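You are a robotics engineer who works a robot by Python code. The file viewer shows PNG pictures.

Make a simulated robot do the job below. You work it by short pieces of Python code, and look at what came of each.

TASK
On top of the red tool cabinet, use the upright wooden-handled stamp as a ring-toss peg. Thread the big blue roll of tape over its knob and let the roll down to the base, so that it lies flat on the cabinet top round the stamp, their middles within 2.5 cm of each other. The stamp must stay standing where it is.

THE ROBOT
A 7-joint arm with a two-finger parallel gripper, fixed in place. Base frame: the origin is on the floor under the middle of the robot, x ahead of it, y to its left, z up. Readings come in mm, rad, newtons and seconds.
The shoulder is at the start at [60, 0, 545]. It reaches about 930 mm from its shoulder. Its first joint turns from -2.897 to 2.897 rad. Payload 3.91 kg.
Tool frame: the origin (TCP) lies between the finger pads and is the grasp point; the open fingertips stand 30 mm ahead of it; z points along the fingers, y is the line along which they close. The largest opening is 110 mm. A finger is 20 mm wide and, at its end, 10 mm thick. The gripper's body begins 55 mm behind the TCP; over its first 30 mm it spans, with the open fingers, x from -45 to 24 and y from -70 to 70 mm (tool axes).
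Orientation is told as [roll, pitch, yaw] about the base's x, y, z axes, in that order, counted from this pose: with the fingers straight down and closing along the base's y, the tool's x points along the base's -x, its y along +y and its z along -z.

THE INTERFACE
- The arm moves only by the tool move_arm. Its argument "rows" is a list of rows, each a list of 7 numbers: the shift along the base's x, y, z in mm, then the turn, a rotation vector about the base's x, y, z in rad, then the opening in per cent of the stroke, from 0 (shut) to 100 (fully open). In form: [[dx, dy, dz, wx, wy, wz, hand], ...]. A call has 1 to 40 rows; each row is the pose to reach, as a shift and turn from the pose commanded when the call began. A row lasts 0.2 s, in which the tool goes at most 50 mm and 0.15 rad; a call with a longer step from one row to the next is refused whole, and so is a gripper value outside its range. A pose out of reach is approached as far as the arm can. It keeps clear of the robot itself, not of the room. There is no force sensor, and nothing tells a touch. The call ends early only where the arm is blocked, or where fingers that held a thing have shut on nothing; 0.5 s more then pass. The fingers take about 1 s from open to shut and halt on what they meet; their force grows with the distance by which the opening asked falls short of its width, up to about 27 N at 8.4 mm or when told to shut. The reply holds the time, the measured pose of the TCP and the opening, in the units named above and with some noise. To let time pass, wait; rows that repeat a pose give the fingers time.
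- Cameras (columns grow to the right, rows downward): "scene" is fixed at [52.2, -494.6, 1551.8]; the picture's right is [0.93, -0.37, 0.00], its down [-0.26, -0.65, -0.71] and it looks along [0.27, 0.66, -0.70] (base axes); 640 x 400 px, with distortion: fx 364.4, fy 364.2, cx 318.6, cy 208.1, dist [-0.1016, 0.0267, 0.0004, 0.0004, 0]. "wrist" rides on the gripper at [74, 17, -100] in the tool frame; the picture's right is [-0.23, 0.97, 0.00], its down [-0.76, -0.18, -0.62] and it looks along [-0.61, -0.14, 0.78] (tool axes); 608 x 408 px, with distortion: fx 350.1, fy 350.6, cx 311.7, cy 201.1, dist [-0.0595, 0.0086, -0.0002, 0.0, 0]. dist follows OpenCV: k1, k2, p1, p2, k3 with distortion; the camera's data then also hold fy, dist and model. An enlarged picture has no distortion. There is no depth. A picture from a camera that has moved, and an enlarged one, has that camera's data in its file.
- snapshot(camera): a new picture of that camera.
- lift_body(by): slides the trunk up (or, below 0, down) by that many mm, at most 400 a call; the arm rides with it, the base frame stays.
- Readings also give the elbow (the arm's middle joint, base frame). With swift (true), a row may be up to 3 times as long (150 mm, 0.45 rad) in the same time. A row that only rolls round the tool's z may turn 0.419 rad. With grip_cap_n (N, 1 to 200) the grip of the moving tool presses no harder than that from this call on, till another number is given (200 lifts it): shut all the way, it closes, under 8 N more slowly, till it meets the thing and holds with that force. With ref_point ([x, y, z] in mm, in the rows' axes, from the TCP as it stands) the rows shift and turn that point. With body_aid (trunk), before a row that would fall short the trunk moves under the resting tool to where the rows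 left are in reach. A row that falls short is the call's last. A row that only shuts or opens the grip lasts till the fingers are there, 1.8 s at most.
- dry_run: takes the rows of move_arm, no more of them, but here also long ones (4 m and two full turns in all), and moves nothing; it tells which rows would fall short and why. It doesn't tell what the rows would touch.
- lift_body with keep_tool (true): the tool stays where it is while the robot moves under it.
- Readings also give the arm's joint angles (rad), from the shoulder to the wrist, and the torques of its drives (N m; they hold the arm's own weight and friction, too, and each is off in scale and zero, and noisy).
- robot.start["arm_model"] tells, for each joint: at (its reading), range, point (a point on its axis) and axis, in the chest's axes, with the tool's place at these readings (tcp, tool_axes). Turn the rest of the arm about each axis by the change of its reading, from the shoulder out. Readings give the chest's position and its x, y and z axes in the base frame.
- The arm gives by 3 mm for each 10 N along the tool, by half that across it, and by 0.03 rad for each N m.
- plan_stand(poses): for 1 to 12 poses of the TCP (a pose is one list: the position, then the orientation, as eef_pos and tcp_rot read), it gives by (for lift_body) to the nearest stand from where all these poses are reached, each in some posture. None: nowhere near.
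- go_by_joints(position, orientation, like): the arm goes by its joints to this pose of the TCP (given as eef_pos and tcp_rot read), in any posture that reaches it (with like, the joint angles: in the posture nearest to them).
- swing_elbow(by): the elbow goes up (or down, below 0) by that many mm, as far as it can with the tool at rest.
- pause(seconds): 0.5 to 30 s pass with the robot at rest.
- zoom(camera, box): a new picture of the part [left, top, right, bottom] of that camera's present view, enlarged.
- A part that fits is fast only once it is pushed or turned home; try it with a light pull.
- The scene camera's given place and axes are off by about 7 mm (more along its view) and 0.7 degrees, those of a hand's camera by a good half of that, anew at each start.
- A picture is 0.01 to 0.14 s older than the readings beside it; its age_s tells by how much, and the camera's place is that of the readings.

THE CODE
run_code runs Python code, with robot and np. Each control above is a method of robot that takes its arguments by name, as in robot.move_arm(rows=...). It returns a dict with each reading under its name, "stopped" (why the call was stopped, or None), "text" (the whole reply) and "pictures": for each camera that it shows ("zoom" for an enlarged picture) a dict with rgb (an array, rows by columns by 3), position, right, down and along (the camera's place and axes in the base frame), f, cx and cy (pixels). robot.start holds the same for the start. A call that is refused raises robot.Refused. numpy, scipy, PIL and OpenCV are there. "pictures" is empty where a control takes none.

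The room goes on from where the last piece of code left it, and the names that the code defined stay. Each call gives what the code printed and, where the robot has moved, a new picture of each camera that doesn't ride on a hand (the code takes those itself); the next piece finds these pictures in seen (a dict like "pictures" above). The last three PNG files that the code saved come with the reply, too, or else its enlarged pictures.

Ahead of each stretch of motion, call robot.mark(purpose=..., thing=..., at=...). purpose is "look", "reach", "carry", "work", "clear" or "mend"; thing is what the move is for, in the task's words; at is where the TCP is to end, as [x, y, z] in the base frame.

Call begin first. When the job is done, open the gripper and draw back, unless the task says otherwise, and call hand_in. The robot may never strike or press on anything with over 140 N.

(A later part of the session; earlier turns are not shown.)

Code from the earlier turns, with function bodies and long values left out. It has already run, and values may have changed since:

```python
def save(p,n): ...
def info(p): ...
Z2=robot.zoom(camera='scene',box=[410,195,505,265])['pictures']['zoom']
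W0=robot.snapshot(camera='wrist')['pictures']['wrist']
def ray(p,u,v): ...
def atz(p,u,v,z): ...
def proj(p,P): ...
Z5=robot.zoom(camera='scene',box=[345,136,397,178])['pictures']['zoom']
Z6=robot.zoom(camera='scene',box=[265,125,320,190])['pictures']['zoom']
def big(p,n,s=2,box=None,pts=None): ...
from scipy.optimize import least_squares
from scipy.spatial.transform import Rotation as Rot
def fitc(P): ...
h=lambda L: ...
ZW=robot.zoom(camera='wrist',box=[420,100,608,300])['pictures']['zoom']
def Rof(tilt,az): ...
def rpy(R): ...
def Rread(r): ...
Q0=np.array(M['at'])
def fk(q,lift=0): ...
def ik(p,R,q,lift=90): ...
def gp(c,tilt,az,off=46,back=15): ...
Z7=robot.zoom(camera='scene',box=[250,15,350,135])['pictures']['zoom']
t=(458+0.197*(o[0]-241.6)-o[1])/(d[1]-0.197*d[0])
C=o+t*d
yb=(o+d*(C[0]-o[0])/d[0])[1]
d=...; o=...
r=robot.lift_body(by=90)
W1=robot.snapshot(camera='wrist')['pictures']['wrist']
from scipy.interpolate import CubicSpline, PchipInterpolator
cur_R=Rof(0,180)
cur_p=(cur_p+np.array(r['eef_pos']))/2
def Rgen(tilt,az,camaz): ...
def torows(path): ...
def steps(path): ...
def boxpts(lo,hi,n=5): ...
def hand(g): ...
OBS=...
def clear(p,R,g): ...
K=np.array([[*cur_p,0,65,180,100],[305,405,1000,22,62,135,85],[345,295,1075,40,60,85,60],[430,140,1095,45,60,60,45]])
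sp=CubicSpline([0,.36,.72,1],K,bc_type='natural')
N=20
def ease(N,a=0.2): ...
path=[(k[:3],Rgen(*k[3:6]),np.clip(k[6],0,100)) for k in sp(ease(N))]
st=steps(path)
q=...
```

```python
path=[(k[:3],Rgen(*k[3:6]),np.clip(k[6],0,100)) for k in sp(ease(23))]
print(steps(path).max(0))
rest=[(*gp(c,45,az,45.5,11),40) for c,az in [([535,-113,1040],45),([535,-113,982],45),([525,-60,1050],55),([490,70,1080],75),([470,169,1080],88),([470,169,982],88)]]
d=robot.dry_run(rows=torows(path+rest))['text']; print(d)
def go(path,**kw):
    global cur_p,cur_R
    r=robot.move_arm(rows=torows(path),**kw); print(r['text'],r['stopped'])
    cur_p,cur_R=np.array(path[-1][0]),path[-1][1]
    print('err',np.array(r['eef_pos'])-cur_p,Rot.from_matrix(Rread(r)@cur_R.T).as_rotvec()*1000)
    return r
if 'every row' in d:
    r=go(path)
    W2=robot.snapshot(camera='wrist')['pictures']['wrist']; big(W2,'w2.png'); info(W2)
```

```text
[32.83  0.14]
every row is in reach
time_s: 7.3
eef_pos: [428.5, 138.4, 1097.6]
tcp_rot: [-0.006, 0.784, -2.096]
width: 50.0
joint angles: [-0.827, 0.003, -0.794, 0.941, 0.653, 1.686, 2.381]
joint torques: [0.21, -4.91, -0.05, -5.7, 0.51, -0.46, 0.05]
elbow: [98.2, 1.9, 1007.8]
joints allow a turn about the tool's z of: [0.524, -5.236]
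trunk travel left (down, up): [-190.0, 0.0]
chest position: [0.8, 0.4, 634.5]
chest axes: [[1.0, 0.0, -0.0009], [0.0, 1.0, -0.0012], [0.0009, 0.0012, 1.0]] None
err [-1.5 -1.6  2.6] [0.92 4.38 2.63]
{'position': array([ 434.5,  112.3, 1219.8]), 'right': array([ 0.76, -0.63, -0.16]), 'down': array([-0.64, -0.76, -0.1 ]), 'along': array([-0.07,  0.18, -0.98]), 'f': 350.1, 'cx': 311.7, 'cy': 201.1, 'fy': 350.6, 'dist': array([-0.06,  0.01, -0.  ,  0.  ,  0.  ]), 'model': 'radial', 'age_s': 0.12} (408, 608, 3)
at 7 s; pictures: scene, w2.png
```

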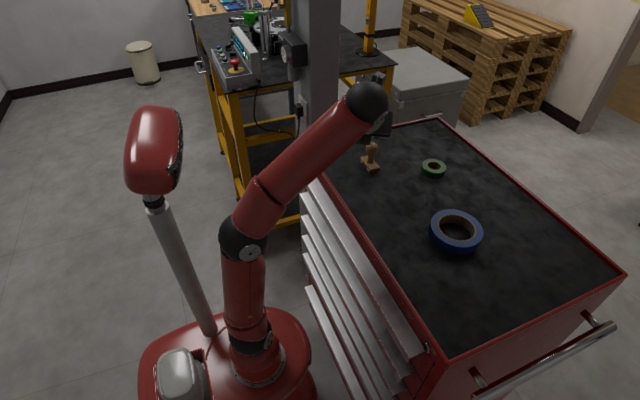

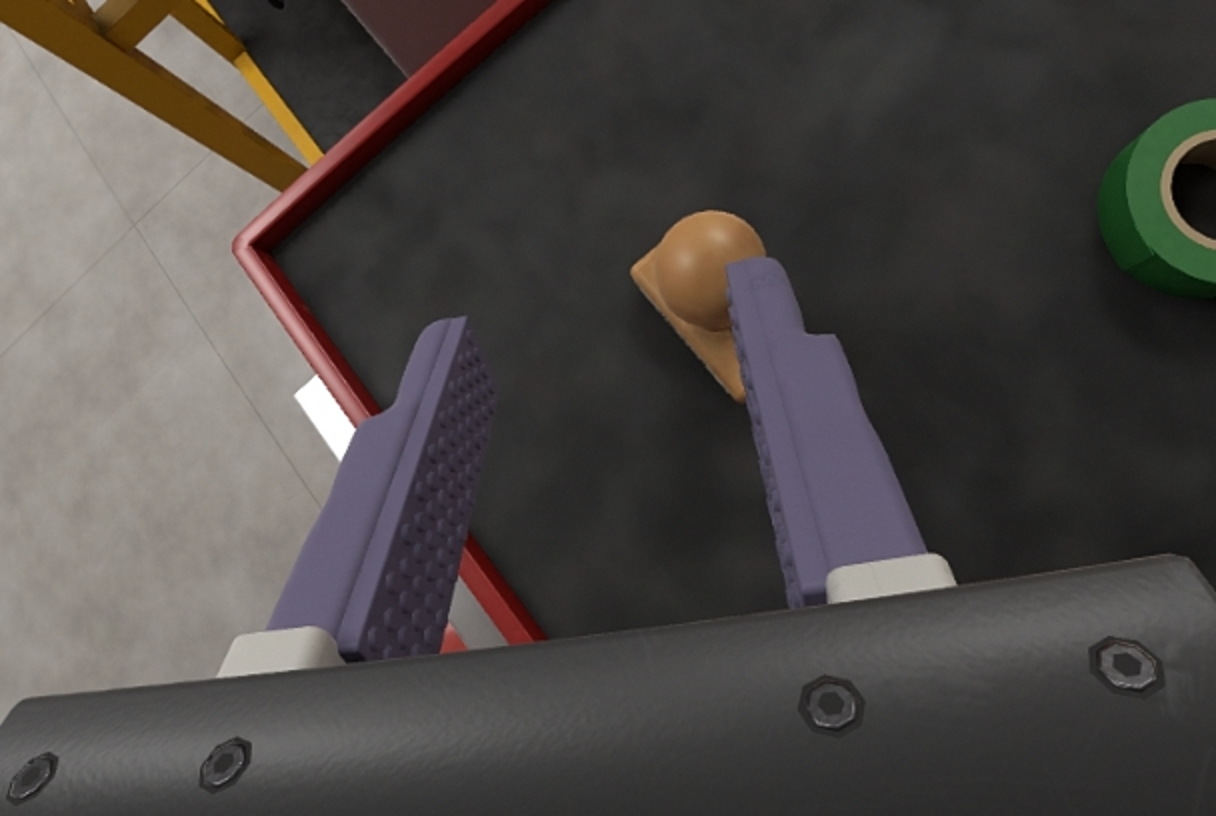

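```python
def tri(*rs):
    A=np.zeros((3,3));b=np.zeros(3)
    for o,d in rs:
        m=np.eye(3)-np.outer(d,d);A+=m;b+=m@o
    P=np.linalg.solve(A,b); return P,[round(float(np.linalg.norm(np.cross(P-o,d))),1) for o,d in rs]
H=lambda u,v:h([(u,v)])[0]
print('knob',tri(ray(W2,*H(711,266)),ray(Z5,*H(652,228))))
print('c1',tri(ray(W2,*H(630,270)),ray(Z5,*H(436,404))))
print('c2',tri(ray(W2,*H(741,402)),ray(Z5,*H(626,640))))
print('rim in',tri(ray(W2,*H(250,245)),ray(Z6,*H(813,250))))
print('mat corner',tri(ray(W2,*H(272,252)),ray(Z6,*H(832,283))))
for z in [960,965,970,975]: print(z,atz(W2,*H(630,270),z),atz(W2,*H(741,402),z),atz(W2,*H(711,266),z+45))
ZW2=robot.zoom(camera='wrist',box=[280,90,430,220])['pictures']['zoom']; big(ZW2,'zw2.png')
Z8=robot.zoom(camera='scene',box=[335,75,425,180])['pictures']['zoom']; big(Z8,'z8.png')
```

```text
knob (array([ 464.81,  165.28, 1015.83]), [2.4, 2.4])
c1 (array([449.98, 195.4 , 969.73]), [1.3, 1.3])
c2 (array([447.86, 131.75, 974.46]), [2.4, 2.4])
rim in (array([338.22, 313.81, 963.81]), [2.4, 2.4])
mat corner (array([341.41, 310.1 , 955.95]), [2.2, 2.2])
960 [451.65 197.79 960.  ] [450.78 131.6  960.  ] [ 468.56  166.77 1005.  ]
965 [451.32 196.15 965.  ] [450.46 131.23 965.  ] [ 467.77  165.5  1010.  ]
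970 [450.99 194.5  970.  ] [450.15 130.86 970.  ] [ 466.98  164.23 1015.  ]
975 [450.66 192.86 975.  ] [449.84 130.49 975.  ] [ 466.18  162.96 1020.  ]
at 7 s; pictures: zw2.png, z8.png
```

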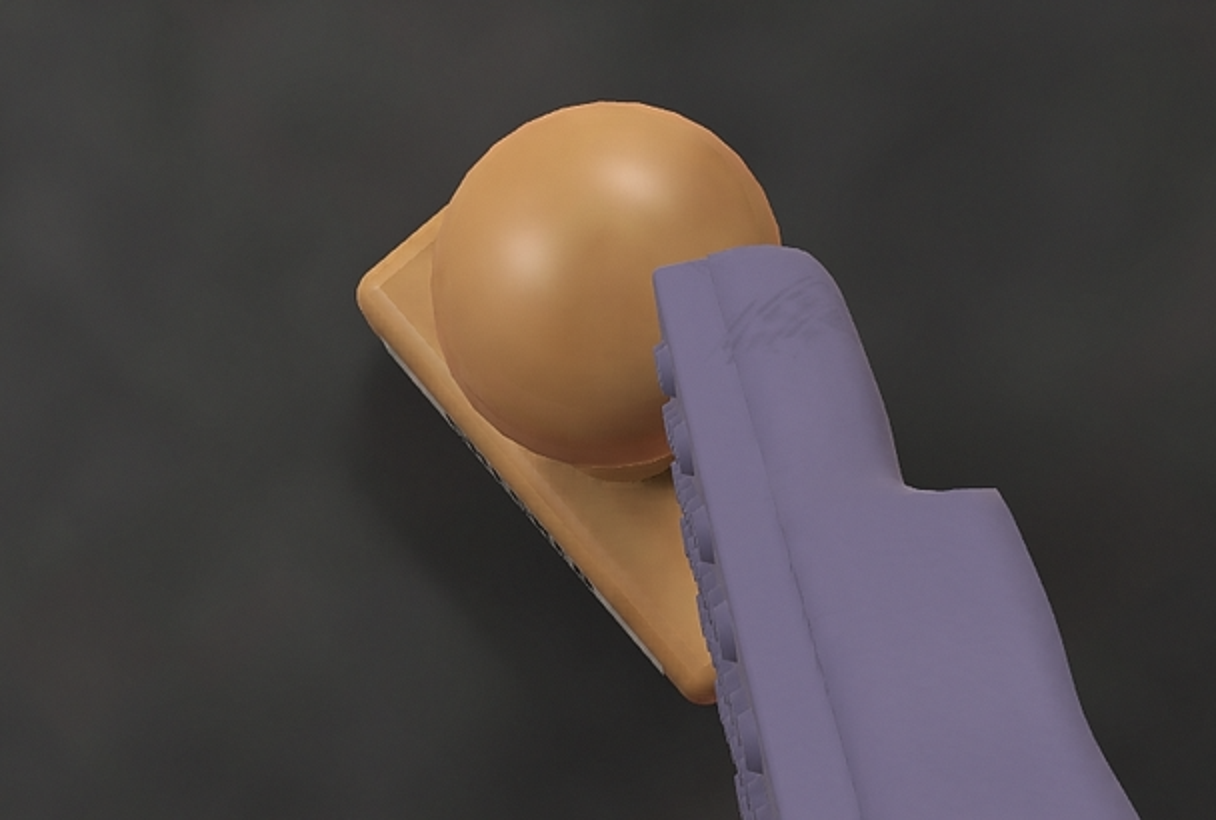

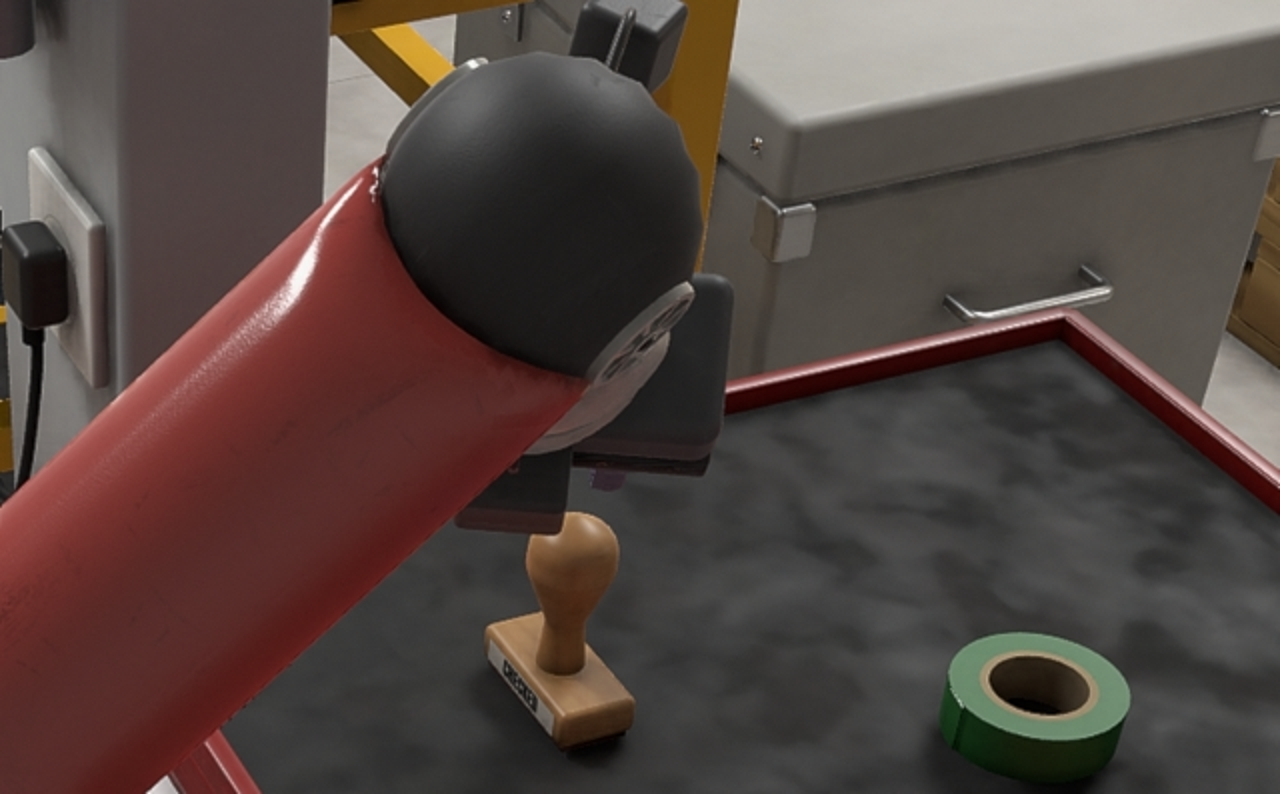

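```python
def sync(n=6):
    ps=[];Rs=[]
    for i in range(n):
        s=robot.snapshot(camera='wrist')
        if 'eef_pos' not in s: return None
        ps.append(s['eef_pos']);Rs.append(Rread(s))
    print('sd',np.std(ps,0)); return np.mean(ps,0),Rot.from_matrix(Rs).mean().as_matrix()
m=sync(); print(m)
cur_p=np.array(r['eef_pos']) if m is None else m[0]
pg,Rg=gp([527,-116,1050],45,45,45.5,11); print(pg)
K=np.array([[*cur_p,60,45],[455,20,1088,52,42],[*pg,45,40]])
sp=CubicSpline([0,.53,1],K,bc_type='natural')
path=[(k[:3],Rof(45,k[3]),k[4]) for k in sp(ease(10,.3))]
print(steps(path).max(0),[clear(*a)['stamp'] for a in path])
r=go(path)
W3=robot.snapshot(camera='wrist')['pictures']['wrist']; big(W3,'w3.png')
```

```text
None
[ 487.05  -91.6  1050.  ]
[32.93  0.03] [38, 46, 51, 63, 80, 103, 129, 156, 175, 185]
time_s: 10.4
eef_pos: [487.0, -90.6, 1049.0]
tcp_rot: [0.002, 0.788, -2.354]
width: 44.2
joint angles: [-0.258, 0.229, -1.124, 0.958, 1.075, 1.883, 1.965]
joint torques: [0.43, -8.6, -1.33, -5.69, 0.66, -0.12, 0.1]
elbow: [167.8, -5.9, 997.5]
joints allow a turn about the tool's z of: [1.047, -4.887]
trunk travel left (down, up): [-190.0, 0.0]
chest position: [1.1, -0.1, 634.3]
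chest axes: [[1.0, 0.0, -0.0014], [0.0, 1.0, -0.0005], [0.0014, 0.0005, 1.0]] None
err [-0.05  1.   -1.  ] [ 0.84 -2.84  0.78]
at 10 s; pictures: scene, w3.png
```

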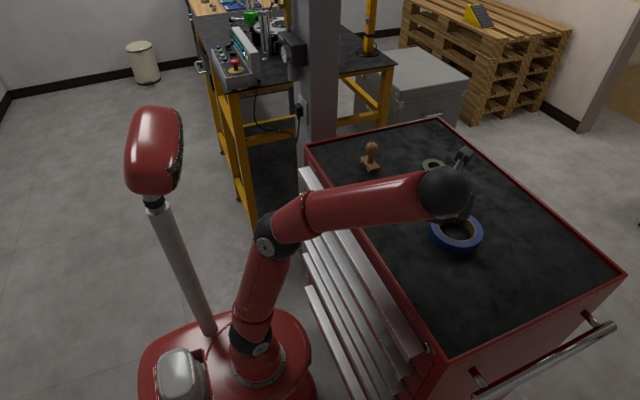

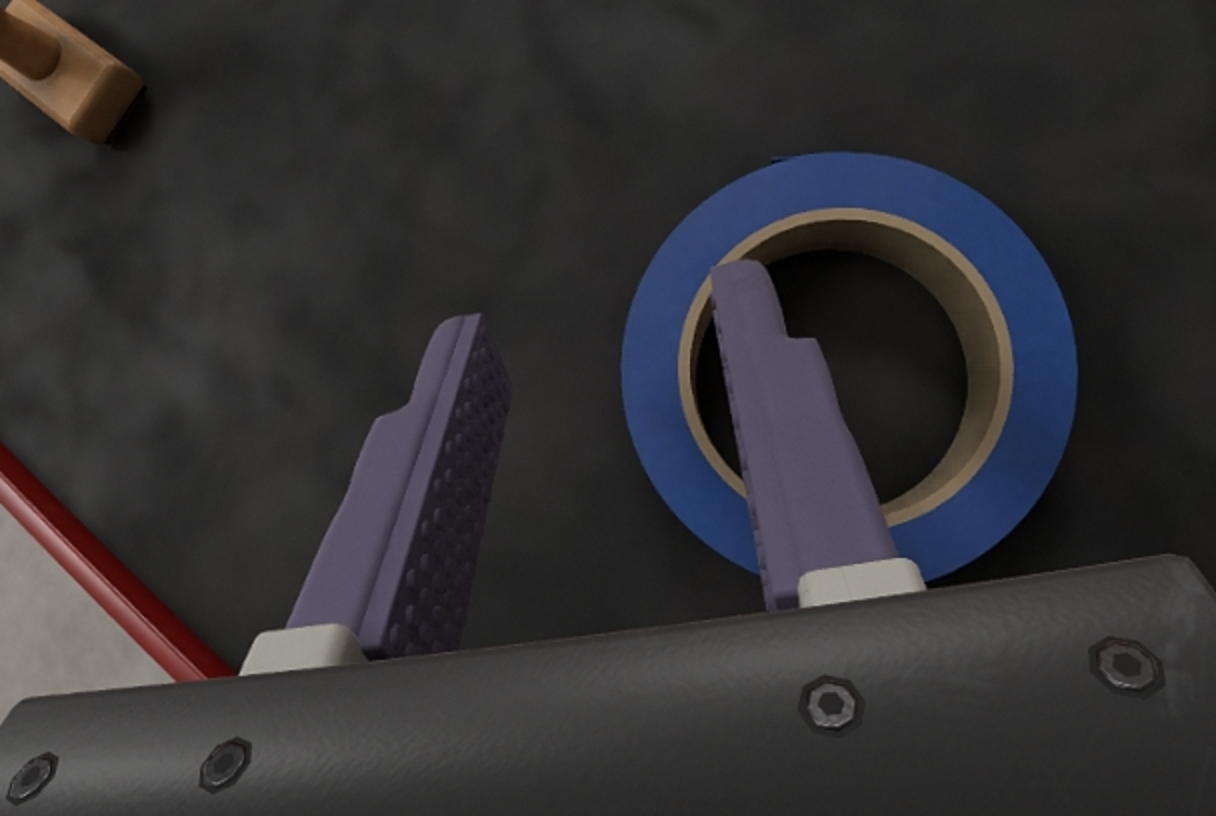

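```python
from scipy.ndimage import map_coordinates, gaussian_filter
r3=r
ZW3=robot.zoom(camera='wrist',box=[290,60,560,310])['pictures']['zoom']
def circ(c,rad,n=(0,0,1),N=120):
    n=np.array(n,float);n/=np.linalg.norm(n);a=np.cross([0,1,0],n);a/=np.linalg.norm(a);b=np.cross(n,a)
    t=np.linspace(0,2*np.pi,N,endpoint=False); return np.array(c)+rad*(np.outer(np.cos(t),a)+np.outer(np.sin(t),b))
def edges(p,c,rad,kind,n=(0,0,1),w=4,thr=20):
    im=p['rgb'].astype(float); F=gaussian_filter(im[...,2]-im[...,0],0.8)
    rs=np.arange(-w,w+.01,.1)+rad
    UV=np.array([proj(p,circ(c,x,n)) for x in rs]); V=map_coordinates(F,[UV[...,1],UV[...,0]],order=1,mode='nearest')
    G=np.gradient(V,axis=0)*(-1 if kind=='out' else 1); out=[]
    for j in range(V.shape[1]):
        i=G[:,j].argmax()
        if 8<i<len(rs)-9 and abs(V[i+8,j]-V[i-8,j])>thr:
            a,b=V[i-8,j],V[i+8,j]
            if kind=='out' and not(a>35 and b<12): continue
            if kind=='core' and not(a<-12 and b>35): continue
            ww=np.clip(G[i-6:i+7,j],0,None); out.append((UV[i-6:i+7,j]*ww[:,None]).sum(0)/ww.sum())
    return np.array(out)
c,_=fitc([atz(W3,*q,977) for q in h([(621,370),(845,152),(1078,370),(925,583)])]); print(c)
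eo=edges(ZW3,[*c[:2],977],c[2],'out'); ec=edges(ZW3,[*c[:2],977],c[2]*.732,'core')
big(ZW3,'zw3.png',pts=np.r_[eo,ec])
sc=edges(Z2,[530.3,-113.5,973],41.4,'core')
for z in [968,972,976,980,984]:
    print(z,fitc([atz(ZW3,*q,z) for q in eo]),fitc([atz(ZW3,*q,z) for q in ec]),'scene',fitc([atz(Z2,*q,z) for q in sc]))
print('stamp corner W2-W3',tri(ray(ZW2,*H(700,690)),ray(W3,*H(71,127))))
def toolcam(p,rd):
    R=Rread(rd); q=dict(p); q['position']=R.T@(p['position']-np.array(rd['eef_pos']))
    for k in ['right','down','along']: q[k]=R.T@p[k]
    return q
for p,rd in [(W0,robot.start),(W3,r3)]:
    t=toolcam(p,rd); print(t['position'],t['along']*100,t['right']*100)
    w=rd['width']/2; print(proj(t,[[10,w,30],[-10,w,30],[10,-w,30],[-10,-w,30]])*2+.5)
ZF3=robot.zoom(camera='wrist',box=[150,110,450,340])['pictures']['zoom']; big(ZF3,'zf3.png')
ZS3=robot.zoom(camera='wrist',box=[0,0,110,90])['pictures']['zoom']; big(ZS3,'zs3.png')
```

```text
[ 526.44 -123.36   61.19]
968 (array([ 528.27, -123.53,   63.99]), np.float64(2.00231535121835)) (array([ 528.2 , -123.57,   46.88]), np.float64(0.12854038806856494)) scene (array([ 534.25, -110.2 ,   41.87]), np.float64(0.3588465582085263))
972 (array([ 527.43, -123.4 ,   62.74]), np.float64(1.9630735021864254)) (array([ 527.37, -123.43,   45.96]), np.float64(0.12602122440564756)) scene (array([ 530.95, -112.83,   41.58]), np.float64(0.3563878629647945))
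976 (array([ 526.6 , -123.26,   61.49]), np.float64(1.9238316531215034)) (array([ 526.53, -123.3 ,   45.04]), np.float64(0.1235020583174915)) scene (array([ 527.65, -115.46,   41.29]), np.float64(0.353929167788543))
980 (array([ 525.76, -123.13,   60.23]), np.float64(1.8845898039339488)) (array([ 525.69, -123.16,   44.12]), np.float64(0.1209828945905187)) scene (array([ 524.34, -118.1 ,   41.01]), np.float64(0.35147047256734965))
984 (array([ 524.92, -122.99,   58.98]), np.float64(1.8453479547983491)) (array([ 524.86, -123.03,   43.2 ]), np.float64(0.11846372854412834)) scene (array([ 521.04, -120.73,   40.72]), np.float64(0.3490117773972372))
stamp corner W2-W3 (array([450.75, 130.55, 986.6 ]), [1.1, 1.1])
[  74.62   15.92 -101.74] [-60.77 -13.91  78.19] [-22.65  97.4   -0.29]
[[888.82 200.54]
 [889.08 287.37]
 [373.12 310.2 ]
 [410.16 381.39]]
[  73.48   17.55 -100.65] [-60.74 -13.9   78.21] [-22.62  97.4   -0.25]
[[715.75 233.89]
 [729.36 317.02]
 [506.56 278.53]
 [535.28 355.14]]
at 10 s; pictures: zw3.png, zf3.png, zs3.png
```

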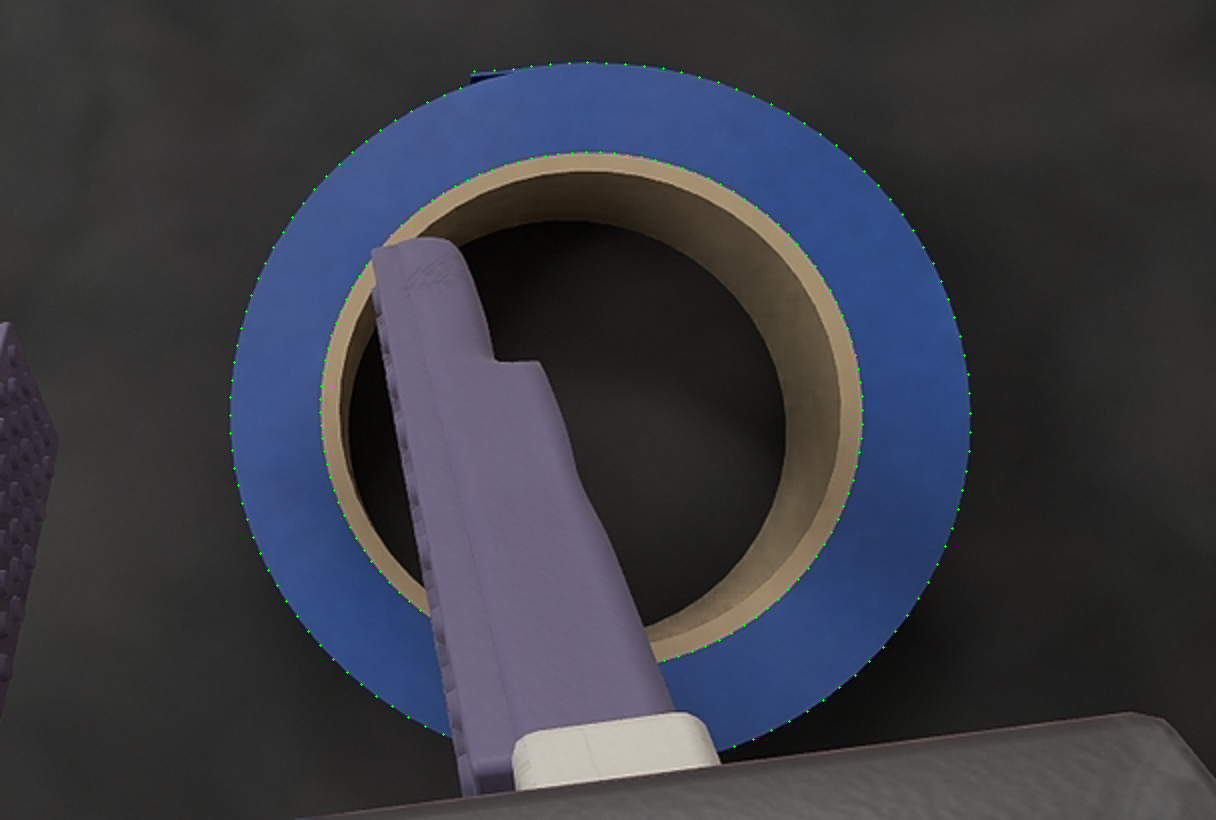

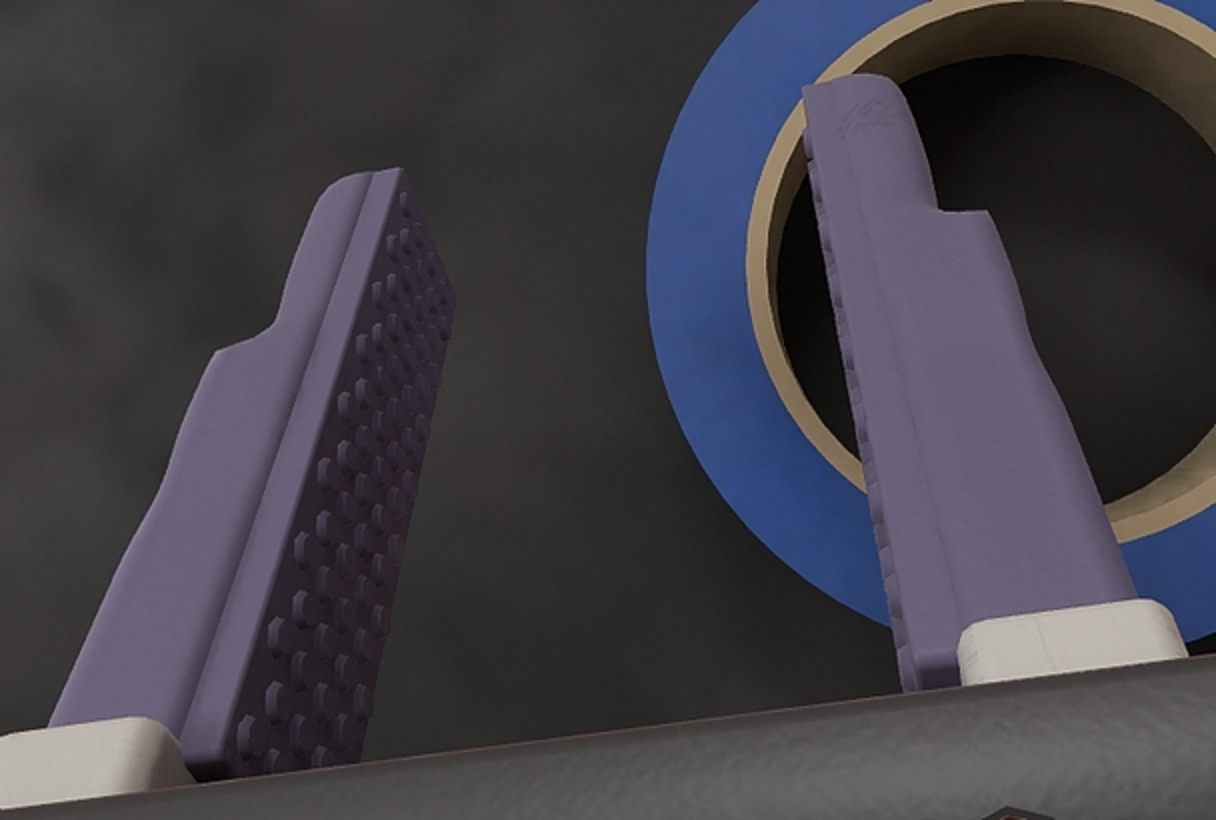

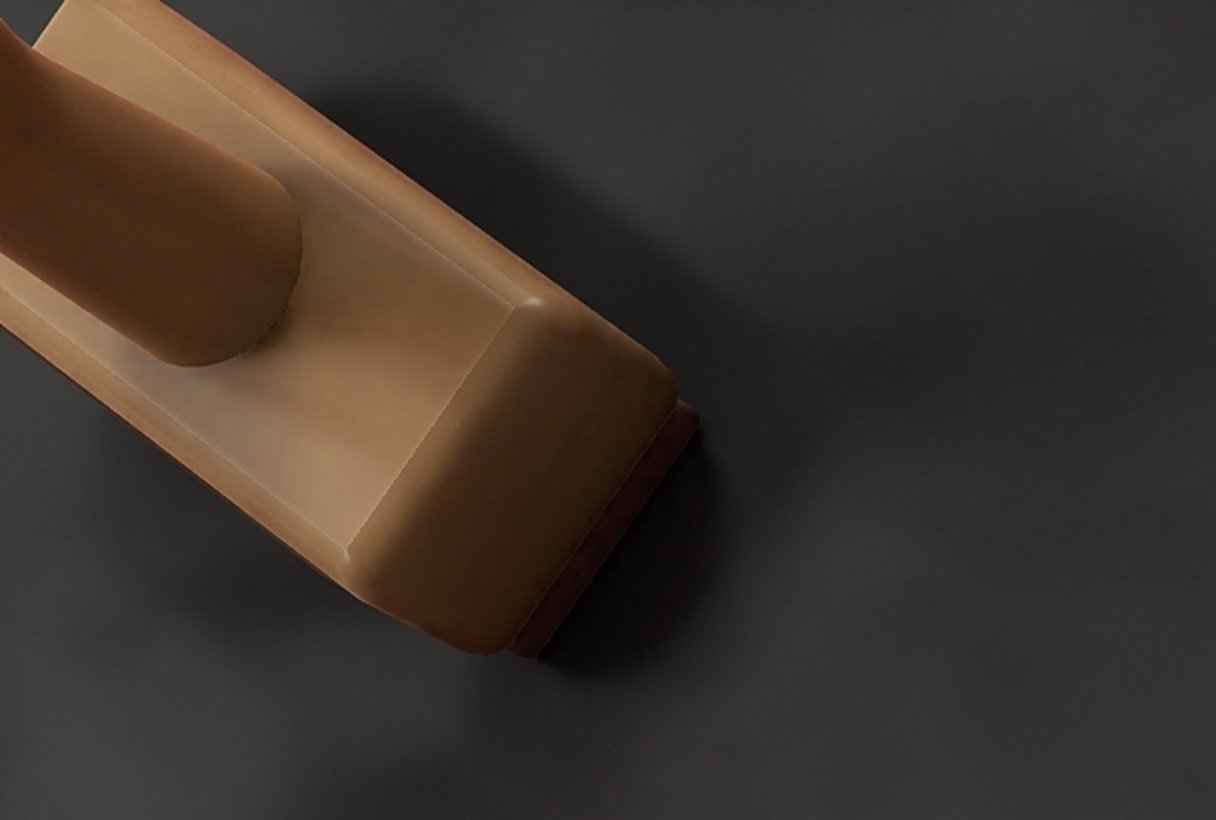

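```python
def avgpose(n=12):
    L=[robot.snapshot(camera='wrist')['pictures']['wrist'] for i in range(n)]
    P=np.array([l['position'] for l in L]); Rm=Rot.from_matrix([np.c_[l['right'],l['down'],l['along']] for l in L])
    print('sd',P.std(0),(Rm*Rm.mean().inv()).as_rotvec().std(0)*1000)
    return P.mean(0),Rm.mean().as_matrix()
A3=avgpose(); print(A3[0],W3['position'],ZW3['position'],ZS3['position'],W2['position'],ZW2['position'])
Z9=robot.zoom(camera='scene',box=[400,140,500,262])['pictures']['zoom']; big(Z9,'z9.png')
ZF3a=robot.zoom(camera='wrist',box=[170,145,280,225])['pictures']['zoom']; big(ZF3a,'zf3a.png')
ZF3b=robot.zoom(camera='wrist',box=[325,115,435,195])['pictures']['zoom']; big(ZF3b,'zf3b.png')
```

```text
sd [0. 0. 0.] [0. 0. 0.]
[ 485.5 -116.7 1172.1] [ 485.5 -116.7 1172.1] [ 485.5 -116.7 1172.1] [ 485.5 -116.7 1172.1] [ 434.5  112.3 1219.8] [ 434.5  112.3 1219.8]
at 10 s; pictures: z9.png, zf3a.png, zf3b.png
```

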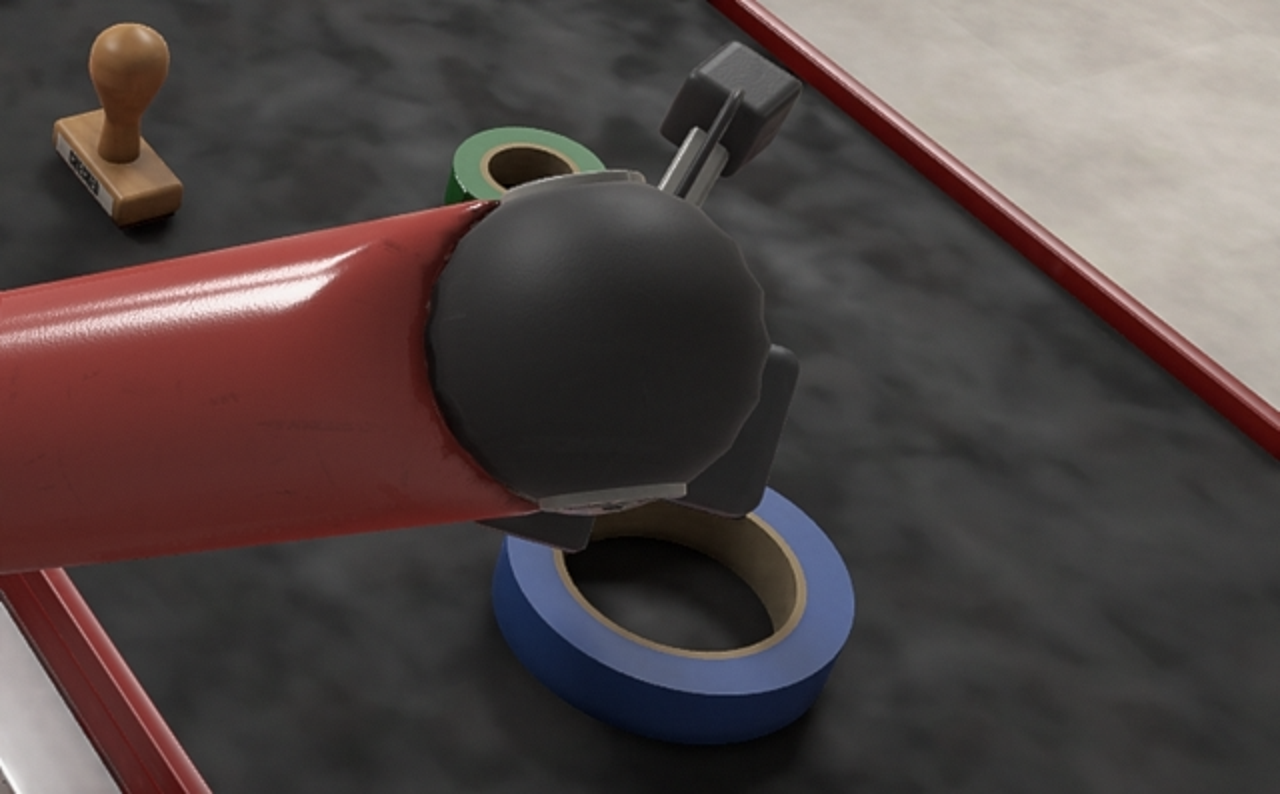

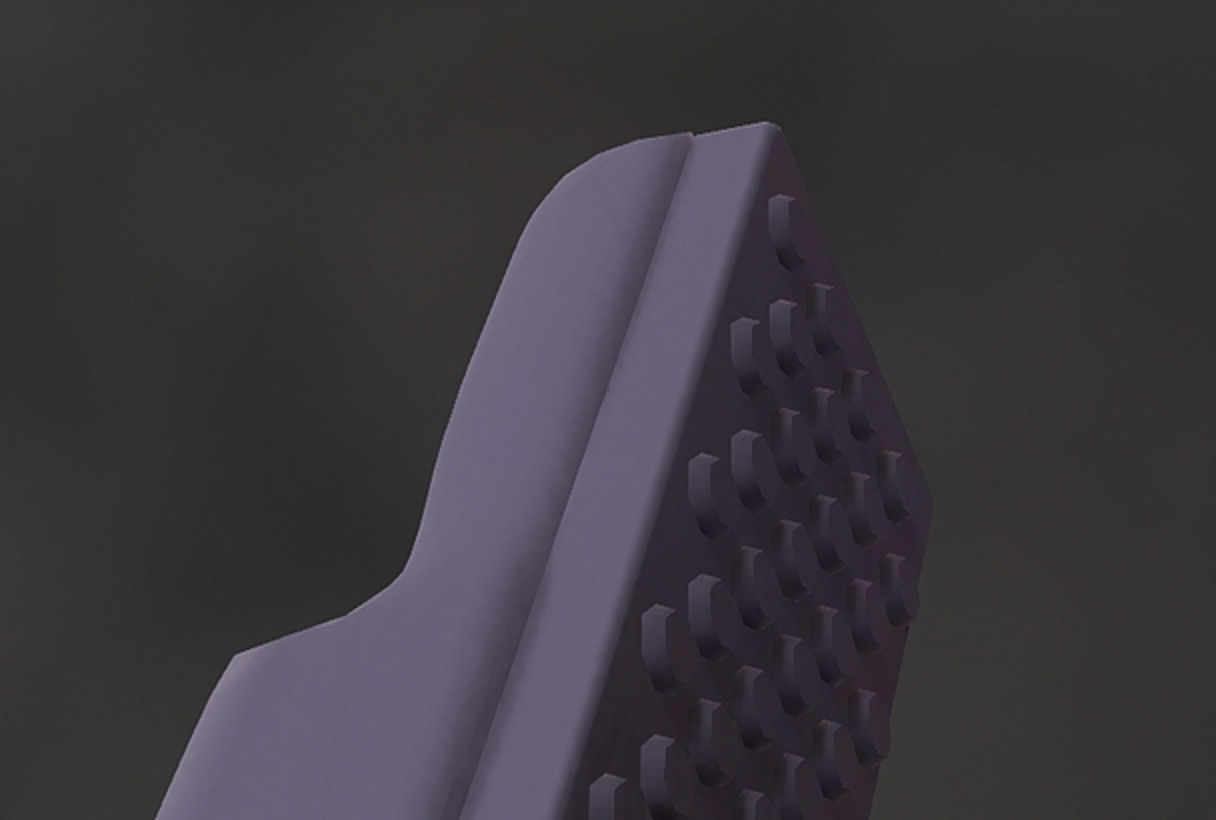

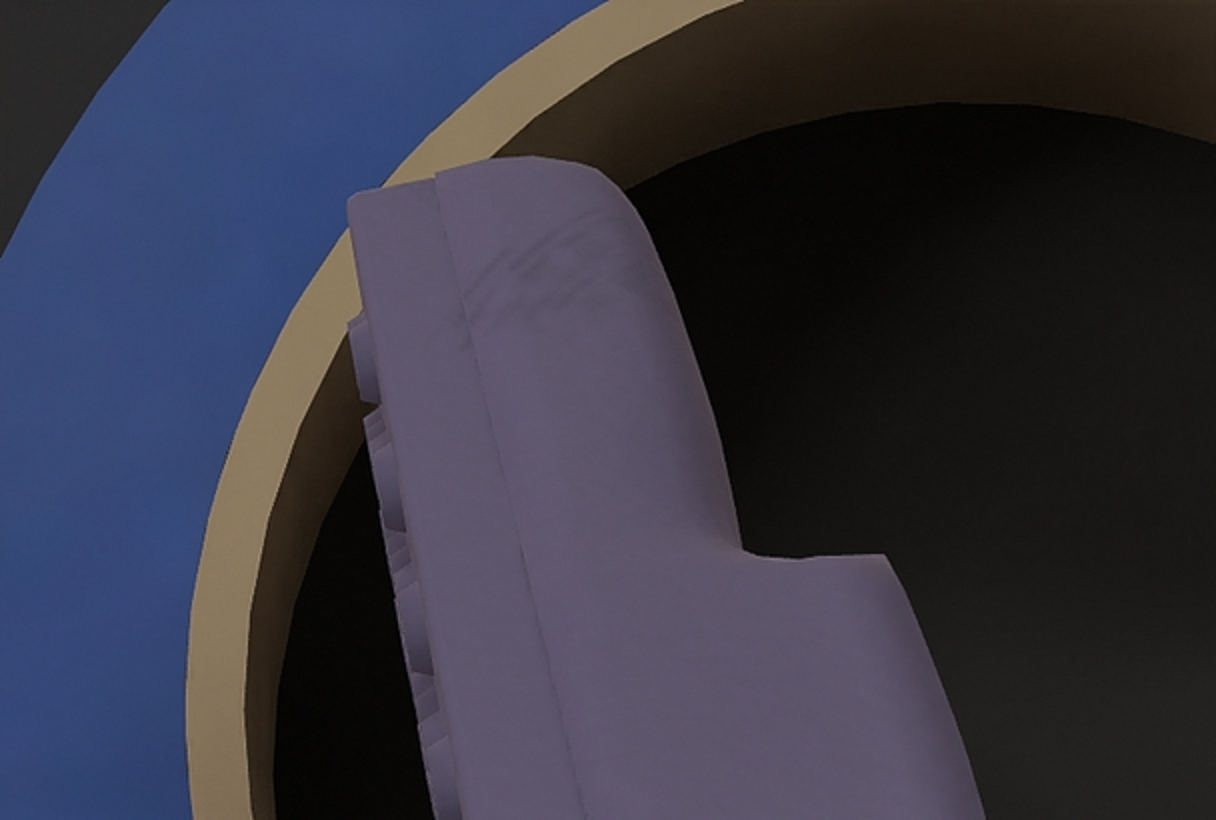

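```python
def corr(p,dp,dr,wp=np.zeros(3),wr=np.zeros(3)):
    C=np.c_[p['right'],p['down'],p['along']]; q=dict(p); q['position']=p['position']+C@dp+wp
    C=Rot.from_rotvec(np.array(wr)/1000).as_matrix()@C@Rot.from_rotvec(np.array(dr)/1000).as_matrix(); q['right'],q['down'],q['along']=C.T; return q
T3=toolcam(W3,r3)
def tcam(p):
    q=dict(p); q['position']=np.array([74,17,-100.4])
    for k in ['right','down','along']: q[k]=T3[k]
    return q
def ang(p,uv,P):
    o,d=ray(p,*uv); e=(P-o)/np.linalg.norm(P-o)-d; return np.array([e@p['right'],e@p['down']])*1000
def sph(p,uvs,P,rad):
    out=[]
    for uv in uvs:
        o,d=ray(p,*uv); out.append(np.linalg.norm(np.cross(P-o,d))-rad)
    return np.array(out)
poses=[(np.array([316.1,441.5,830.1]),Rread(robot.start)),(np.array([428.5,138.9,1097.1]),Rof(45,60)),(np.array([487,-91,1049.3]),Rread(r3))]
balls=[(Z7,h([(438,590),(460,541),(515,520),(560,532),(590,570)])),(Z8,h([(385,180),(420,105),(540,52),(640,82),(685,145),(701,228)])),(Z9,h([(428,350),(445,265),(695,205),(737,243),(762,293),(769,345),(760,403),(730,453),(470,458),(440,405)]))]
fing=[(ZF3a,(776,120),1,-1,44.1),(ZF3a,(936,503),-1,-1,44.1),(ZF3b,(346,195),1,1,44.1),(W1,(334,345),1,-1,110.2),(W1,(373,414),-1,-1,110.2),(ZW,(431,78),1,1,110.2),(ZW,(430,255),-1,1,110.2),(ZW2,(653,270),1,1,49.8)]
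def res(x,usef=1):
    wd,wr,sd,sr=x[0:3],x[3:6],x[6:9],x[9:12]; n2,n3=x[12:18],x[18:24]
    zt,rx,ry,rh,rc,sx,sy,sa,sw,sl,sh,kh,kr,br,pw,po,bw,bl=x[24:42]
    o=[wd/[3,3,5],wr/6,sd/[5,5,9],sr/10,n2/[.7,.7,.7,2,2,2],n3/[.7,.7,.7,2,2,2],[(rh-24.2)/.6,(pw-10)/.5,(po-.5)/.5]]
    cs=lambda p:corr(p,sd,sr); c2=lambda p:corr(p,wd,wr,n2[:3],n2[3:]); c3=lambda p:corr(p,wd,wr,n3[:3],n3[3:])
    for p,uv,a,b,w in fing: o.append(usef*ang(corr(tcam(p),wd,wr),H(*uv),np.array([a*pw,b*(w/2+po),30]))/2)
    for (p,R),(z,uvs) in zip(poses,balls): o.append(sph(cs(z),uvs,p-205*R[:,2],br)/1.5)
    Rz=Rot.from_euler('z',sa/100).as_matrix(); SP=lambda a,b,z:np.array([sx,sy,zt])+Rz@[a,b,z]
    for p,uv,P,s in [(c2(ZW2),(381,288),SP(-sw,sl,sh),1.5),(c2(ZW2),(703,662),SP(-sw,-sl,sh),4),(c3(ZS3),(346,548),SP(-sw,-sl,sh),1),(c3(ZS3),(516,309),SP(sw,-sl,sh),1),(c3(ZS3),(540,659),SP(-bw,-bl,0),1),(c3(ZS3),(701,421),SP(bw,-bl,0),1),
        (cs(Z5),(632,627),SP(-sw,-sl,sh),.7),(cs(Z5),(795,586),SP(sw,-sl,sh),.7),(cs(Z5),(448,408),SP(-sw,sl,sh),.7),(cs(Z5),(626,726),SP(-bw,-bl,0),.7),(cs(Z5),(786,685),SP(bw,-bl,0),.7)]:
        o.append(ang(p,H(*uv),P)/s)
    o.append(sph(c2(ZW2),h([(432,280),(480,157),(610,100),(720,142),(779,235)]),SP(0,0,kh),kr)/.4)
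    o.append(sph(cs(Z5),h([(534,240),(560,155),(655,117),(750,158),(770,220)]),SP(0,0,kh),kr)/.4)
    for p,E in [(c3(ZW3),ec[::6]),(cs(Z2),sc[::6])]:
        o.append([(np.linalg.norm(atz(p,*uv,zt+rh)[:2]-[rx,ry])-rc)/.25 for uv in E])
    return np.concatenate(o)
x0=np.r_[np.zeros(24),965,527,-119,24,41,470,165,0,13,28,19,65,16,40,10,.5,13,28]
for usef in [0,1]:
    f=least_squares(res,x0,args=(usef,)); X=f.x; sig=np.sqrt(np.diag(np.linalg.inv(f.jac.T@f.jac)))
    print(usef,2*f.cost,len(f.fun),len(sc));print(X[:12],sig[:6]);print(X[12:24]);print(X[24:],sig[24:31])
```

```text
0 21.995888609370276 132 112
[ 3.81  0.05  1.31 -1.   -0.53 -1.31  7.04  2.97 -0.84 10.36  1.49  1.66] [1.   2.59 2.3  4.71 3.02 3.33]
[-0.01 -0.2   0.08 -0.24  0.09  0.01  0.18  0.03 -0.14  0.19 -0.05  0.16]
[ 969.26  524.58 -125.38   24.47   40.48  466.35  157.11   -0.06   11.88
   27.26   15.52   59.26   15.63   38.3    10.      0.5    12.27   29.23] [2.73 2.29 2.05 0.56 0.25 1.82 2.81]
1 34.58150890010298 132 112
[ 3.66 -7.38  7.03  1.06 -0.11 -5.93  7.68  3.09  0.39 10.62  1.31 -0.15] [0.44 0.65 0.79 4.47 2.82 2.03]
[ 0.04 -0.03  0.21  0.03  0.05  0.07 -0.05 -0.07 -0.3  -0.05  0.39 -0.11]
[ 962.34  531.18 -119.87   24.3    40.98  471.23  164.92    0.29   11.96
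   27.54   15.93   60.16   15.75   38.16    9.74    0.86   12.39   29.25] [1.24 0.73 0.71 0.55 0.17 0.65 0.88]
at 10 s; pictures: none, as the robot has not moved
```

```python
WD,WR,SD,SR=X[0:3],X[3:6],X[6:9],X[9:12]
cs=lambda p:corr(p,SD,SR); cw=lambda p:corr(p,WD,WR); ct=lambda p:corr(tcam(p),WD,WR)
for uv,y in [((625,683),377.5),((625,603),371.5),((618,471),371),((618,436),371),((615,392),371)]:
    o,d=ray(cs(Z6),*H(*uv)); print((o+d*(y-o[1])/d[1])-poses[0][0])
def atx(p,uv,x):
    o,d=ray(p,*H(*uv)); return o+d*(x-o[0])/d[0]
print('pad rear',atx(ct(ZF3),(222,757),10),atx(ct(ZF3),(898,650),10),'step',atx(ct(ZF3b),(885,555),9),'body edge',atx(ct(W3),(600,627),24),atx(ct(W3),(1175,555),24))
c3=lambda p:corr(p,WD,WR,X[18:21],X[21:24])
print(fitc([atz(c3(ZW3),*q,986.6) for q in h([(590,171),(700,206),(790,290),(841,420),(805,545),(700,614),(340,410),(375,530)])]))
print(fitc([atz(c3(ZW3),*q,962.3) for q in h([(570,221),(680,251),(750,315),(787,420),(755,545),(690,607)])]))
print(fitc([atz(c3(ZW3),*q,986.6) for q in eo]))
```

```text
[ -0.31 -64.   -30.51]
[ -0.63 -70.     1.17]
[ -0.35 -70.5   44.13]
[  0.25 -70.5   54.91]
[  0.21 -70.5   68.49]
pad rear [ 10.   -22.83 -44.93] [ 10.    21.8  -43.73] step [ 9.   36.82  1.88] body edge [ 24.     7.27 -55.48] [ 24.    53.52 -56.49]
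(array([ 530.82, -119.91,   37.47]), np.float64(1.3359049055712333))
(array([ 531.06, -120.23,   37.88]), np.float64(0.12375093798412706))
(array([ 531.27, -119.84,   55.98]), np.float64(1.7530303529476896))
at 10 s; pictures: none, as the robot has not moved
```

```python
ZT=962.3; RC=np.array([531.2,-119.9]); SC=np.array([471.2,164.9])
cur_p=(cur_p+np.array(r3['eef_pos']))/2
pg,Rg=gp([*RC,ZT+33],45,45,45,11.3); print(pg)
robot.mark(purpose='reach',thing='big blue roll of tape',at=[float(v) for v in pg])
path=[(cur_p+(pg-cur_p)*np.array([min(1,1.6*s),min(1,1.6*s),s]),Rg,40) for s in ease(6,.4)]
r4=go(path)
W4=robot.snapshot(camera='wrist')['pictures']['wrist']
ZW4=robot.zoom(camera='wrist',box=[270,20,608,320])['pictures']['zoom']
def fitring(p,c,n=(0,0,1),free=True,w=4):
    e1=edges(p,c,41,'core',n,w=w); e2=edges(p,c,56,'out',n,w=w)
    R1=[ray(p,*uv) for uv in e1];R2=[ray(p,*uv) for uv in e2]
    def f(x):
        nn=np.array([x[3],x[4],1]) if free else np.array(n,float); out=[]
        for RR,rad in [(R1,40.98),(R2,55.92)]:
            for o,d in RR:
                P=o+d*((x[:3]-o)@nn)/(d@nn); out.append(np.linalg.norm(P-x[:3])-rad)
        return np.r_[out,x[3:]*1e-3]
    s=least_squares(f,[*c,n[0]/n[2],n[1]/n[2]],loss='cauchy',f_scale=.15)
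    print('ring',s.x[:3],'tilt deg',np.degrees(s.x[3:]),len(e1),len(e2),np.median(np.abs(s.fun)).round(3))
    return s.x,np.r_[e1,e2]
x4,e=fitring(cw(ZW4),[*RC,986.6]); big(ZW4,'zw4.png',pts=e); big(W4,'w4.png')
```

```text
[491.39 -96.07 995.3 ]
time_s: 11.8
eef_pos: [492.3, -94.0, 994.9]
tcp_rot: [0.001, 0.788, -2.356]
width: 44.2
joint angles: [-0.459, 0.147, -1.187, 1.215, 0.935, 1.705, 1.855]
joint torques: [-0.34, -7.3, -1.17, -7.09, 0.6, -0.17, 0.07]
elbow: [137.1, -2.6, 1002.3]
joints allow a turn about the tool's z of: [1.222, -4.887]
trunk travel left (down, up): [-190.0, 0.0]
chest position: [1.1, -0.1, 634.3]
chest axes: [[1.0, 0.0, -0.0013], [0.0, 1.0, -0.0005], [0.0013, 0.0005, 1.0]] None
err [ 0.91  2.07 -0.4 ] [ 1.34 -2.34 -0.51]
ring [ 531.64 -120.76  985.87] tilt deg [-0.08  0.  ] 106 99 0.021
at 12 s; pictures: scene, zw4.png, w4.png
```

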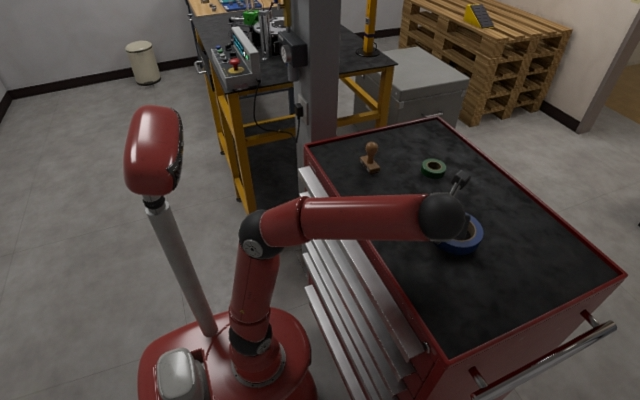

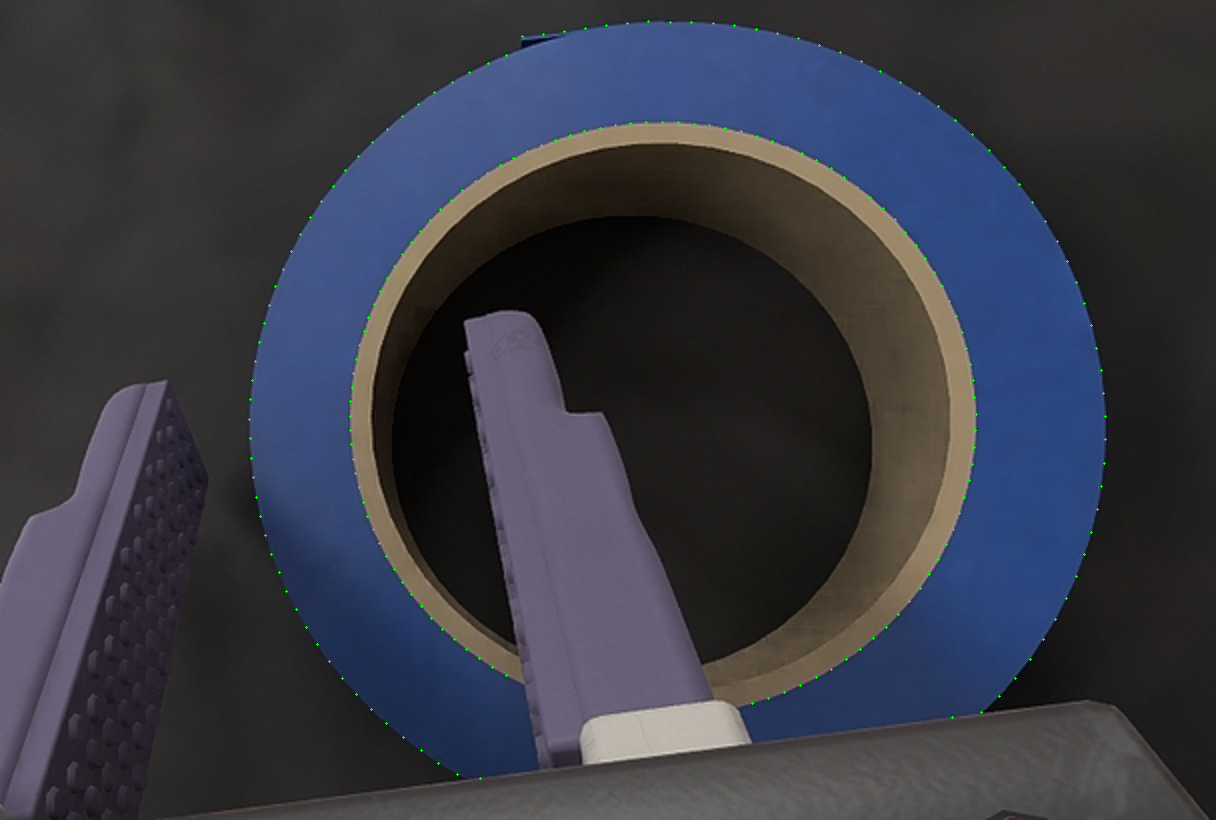

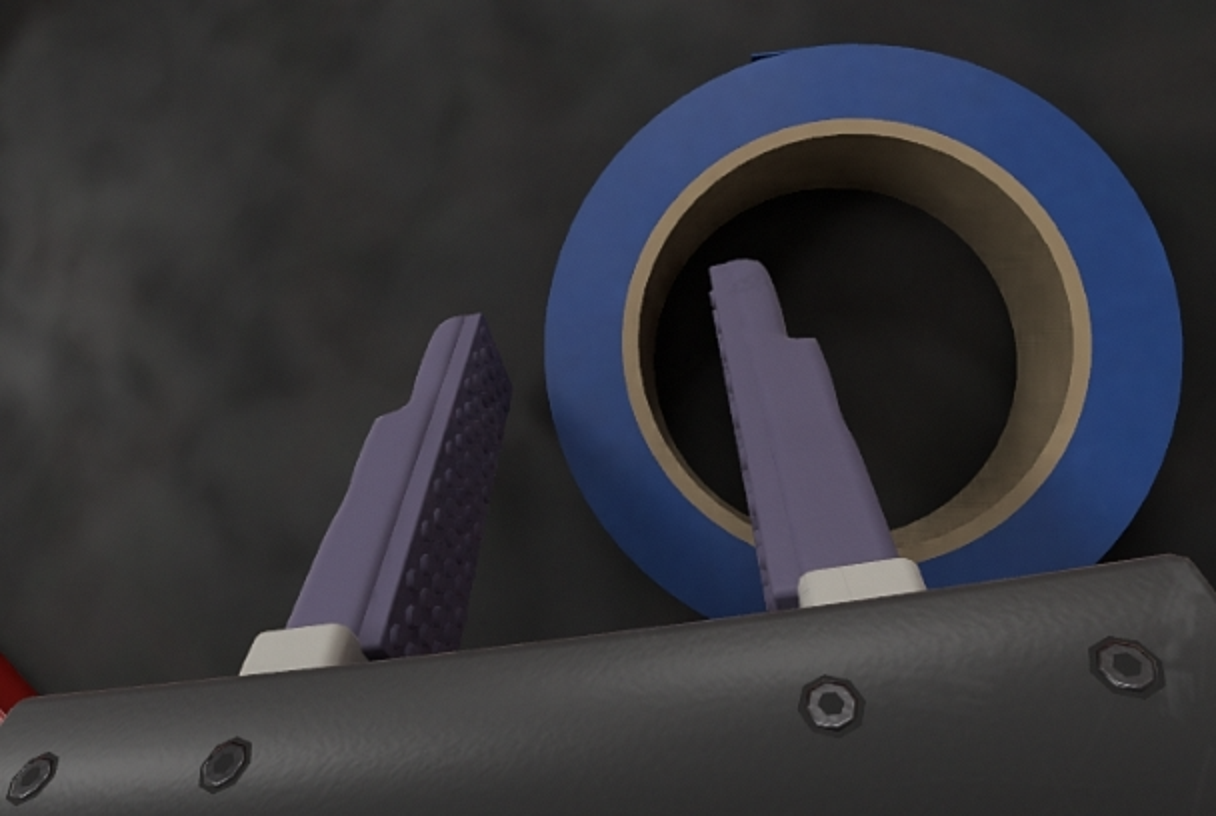

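```python
r5=go([(cur_p,cur_R,0)])
ZW5=robot.zoom(camera='wrist',box=[250,20,608,320])['pictures']['zoom']
x5,e=fitring(cw(ZW5),x4[:3]); big(ZW5,'zw5.png',pts=e)
```

```text
time_s: 12.6
eef_pos: [492.4, -95.2, 995.9]
tcp_rot: [-0.001, 0.785, -2.359]
width: 19.6
joint angles: [-0.459, 0.147, -1.187, 1.215, 0.934, 1.707, 1.855]
joint torques: [0.2, -6.32, -1.44, -7.02, 0.67, -0.09, 0.0]
elbow: [136.1, -0.5, 1003.1]
joints allow a turn about the tool's z of: [1.222, -4.887]
trunk travel left (down, up): [-190.0, 0.0]
chest position: [1.0, -0.1, 634.3]
chest axes: [[1.0, 0.0, -0.0013], [0.0, 1.0, -0.0005], [0.0013, 0.0005, 1.0]] None
err [1.01 0.87 0.6 ] [ 0.22  0.78 -2.1 ]
ring [ 532.7  -119.11  985.72] tilt deg [-0.14  0.04] 104 81 0.021
at 13 s; pictures: scene, zw5.png
```

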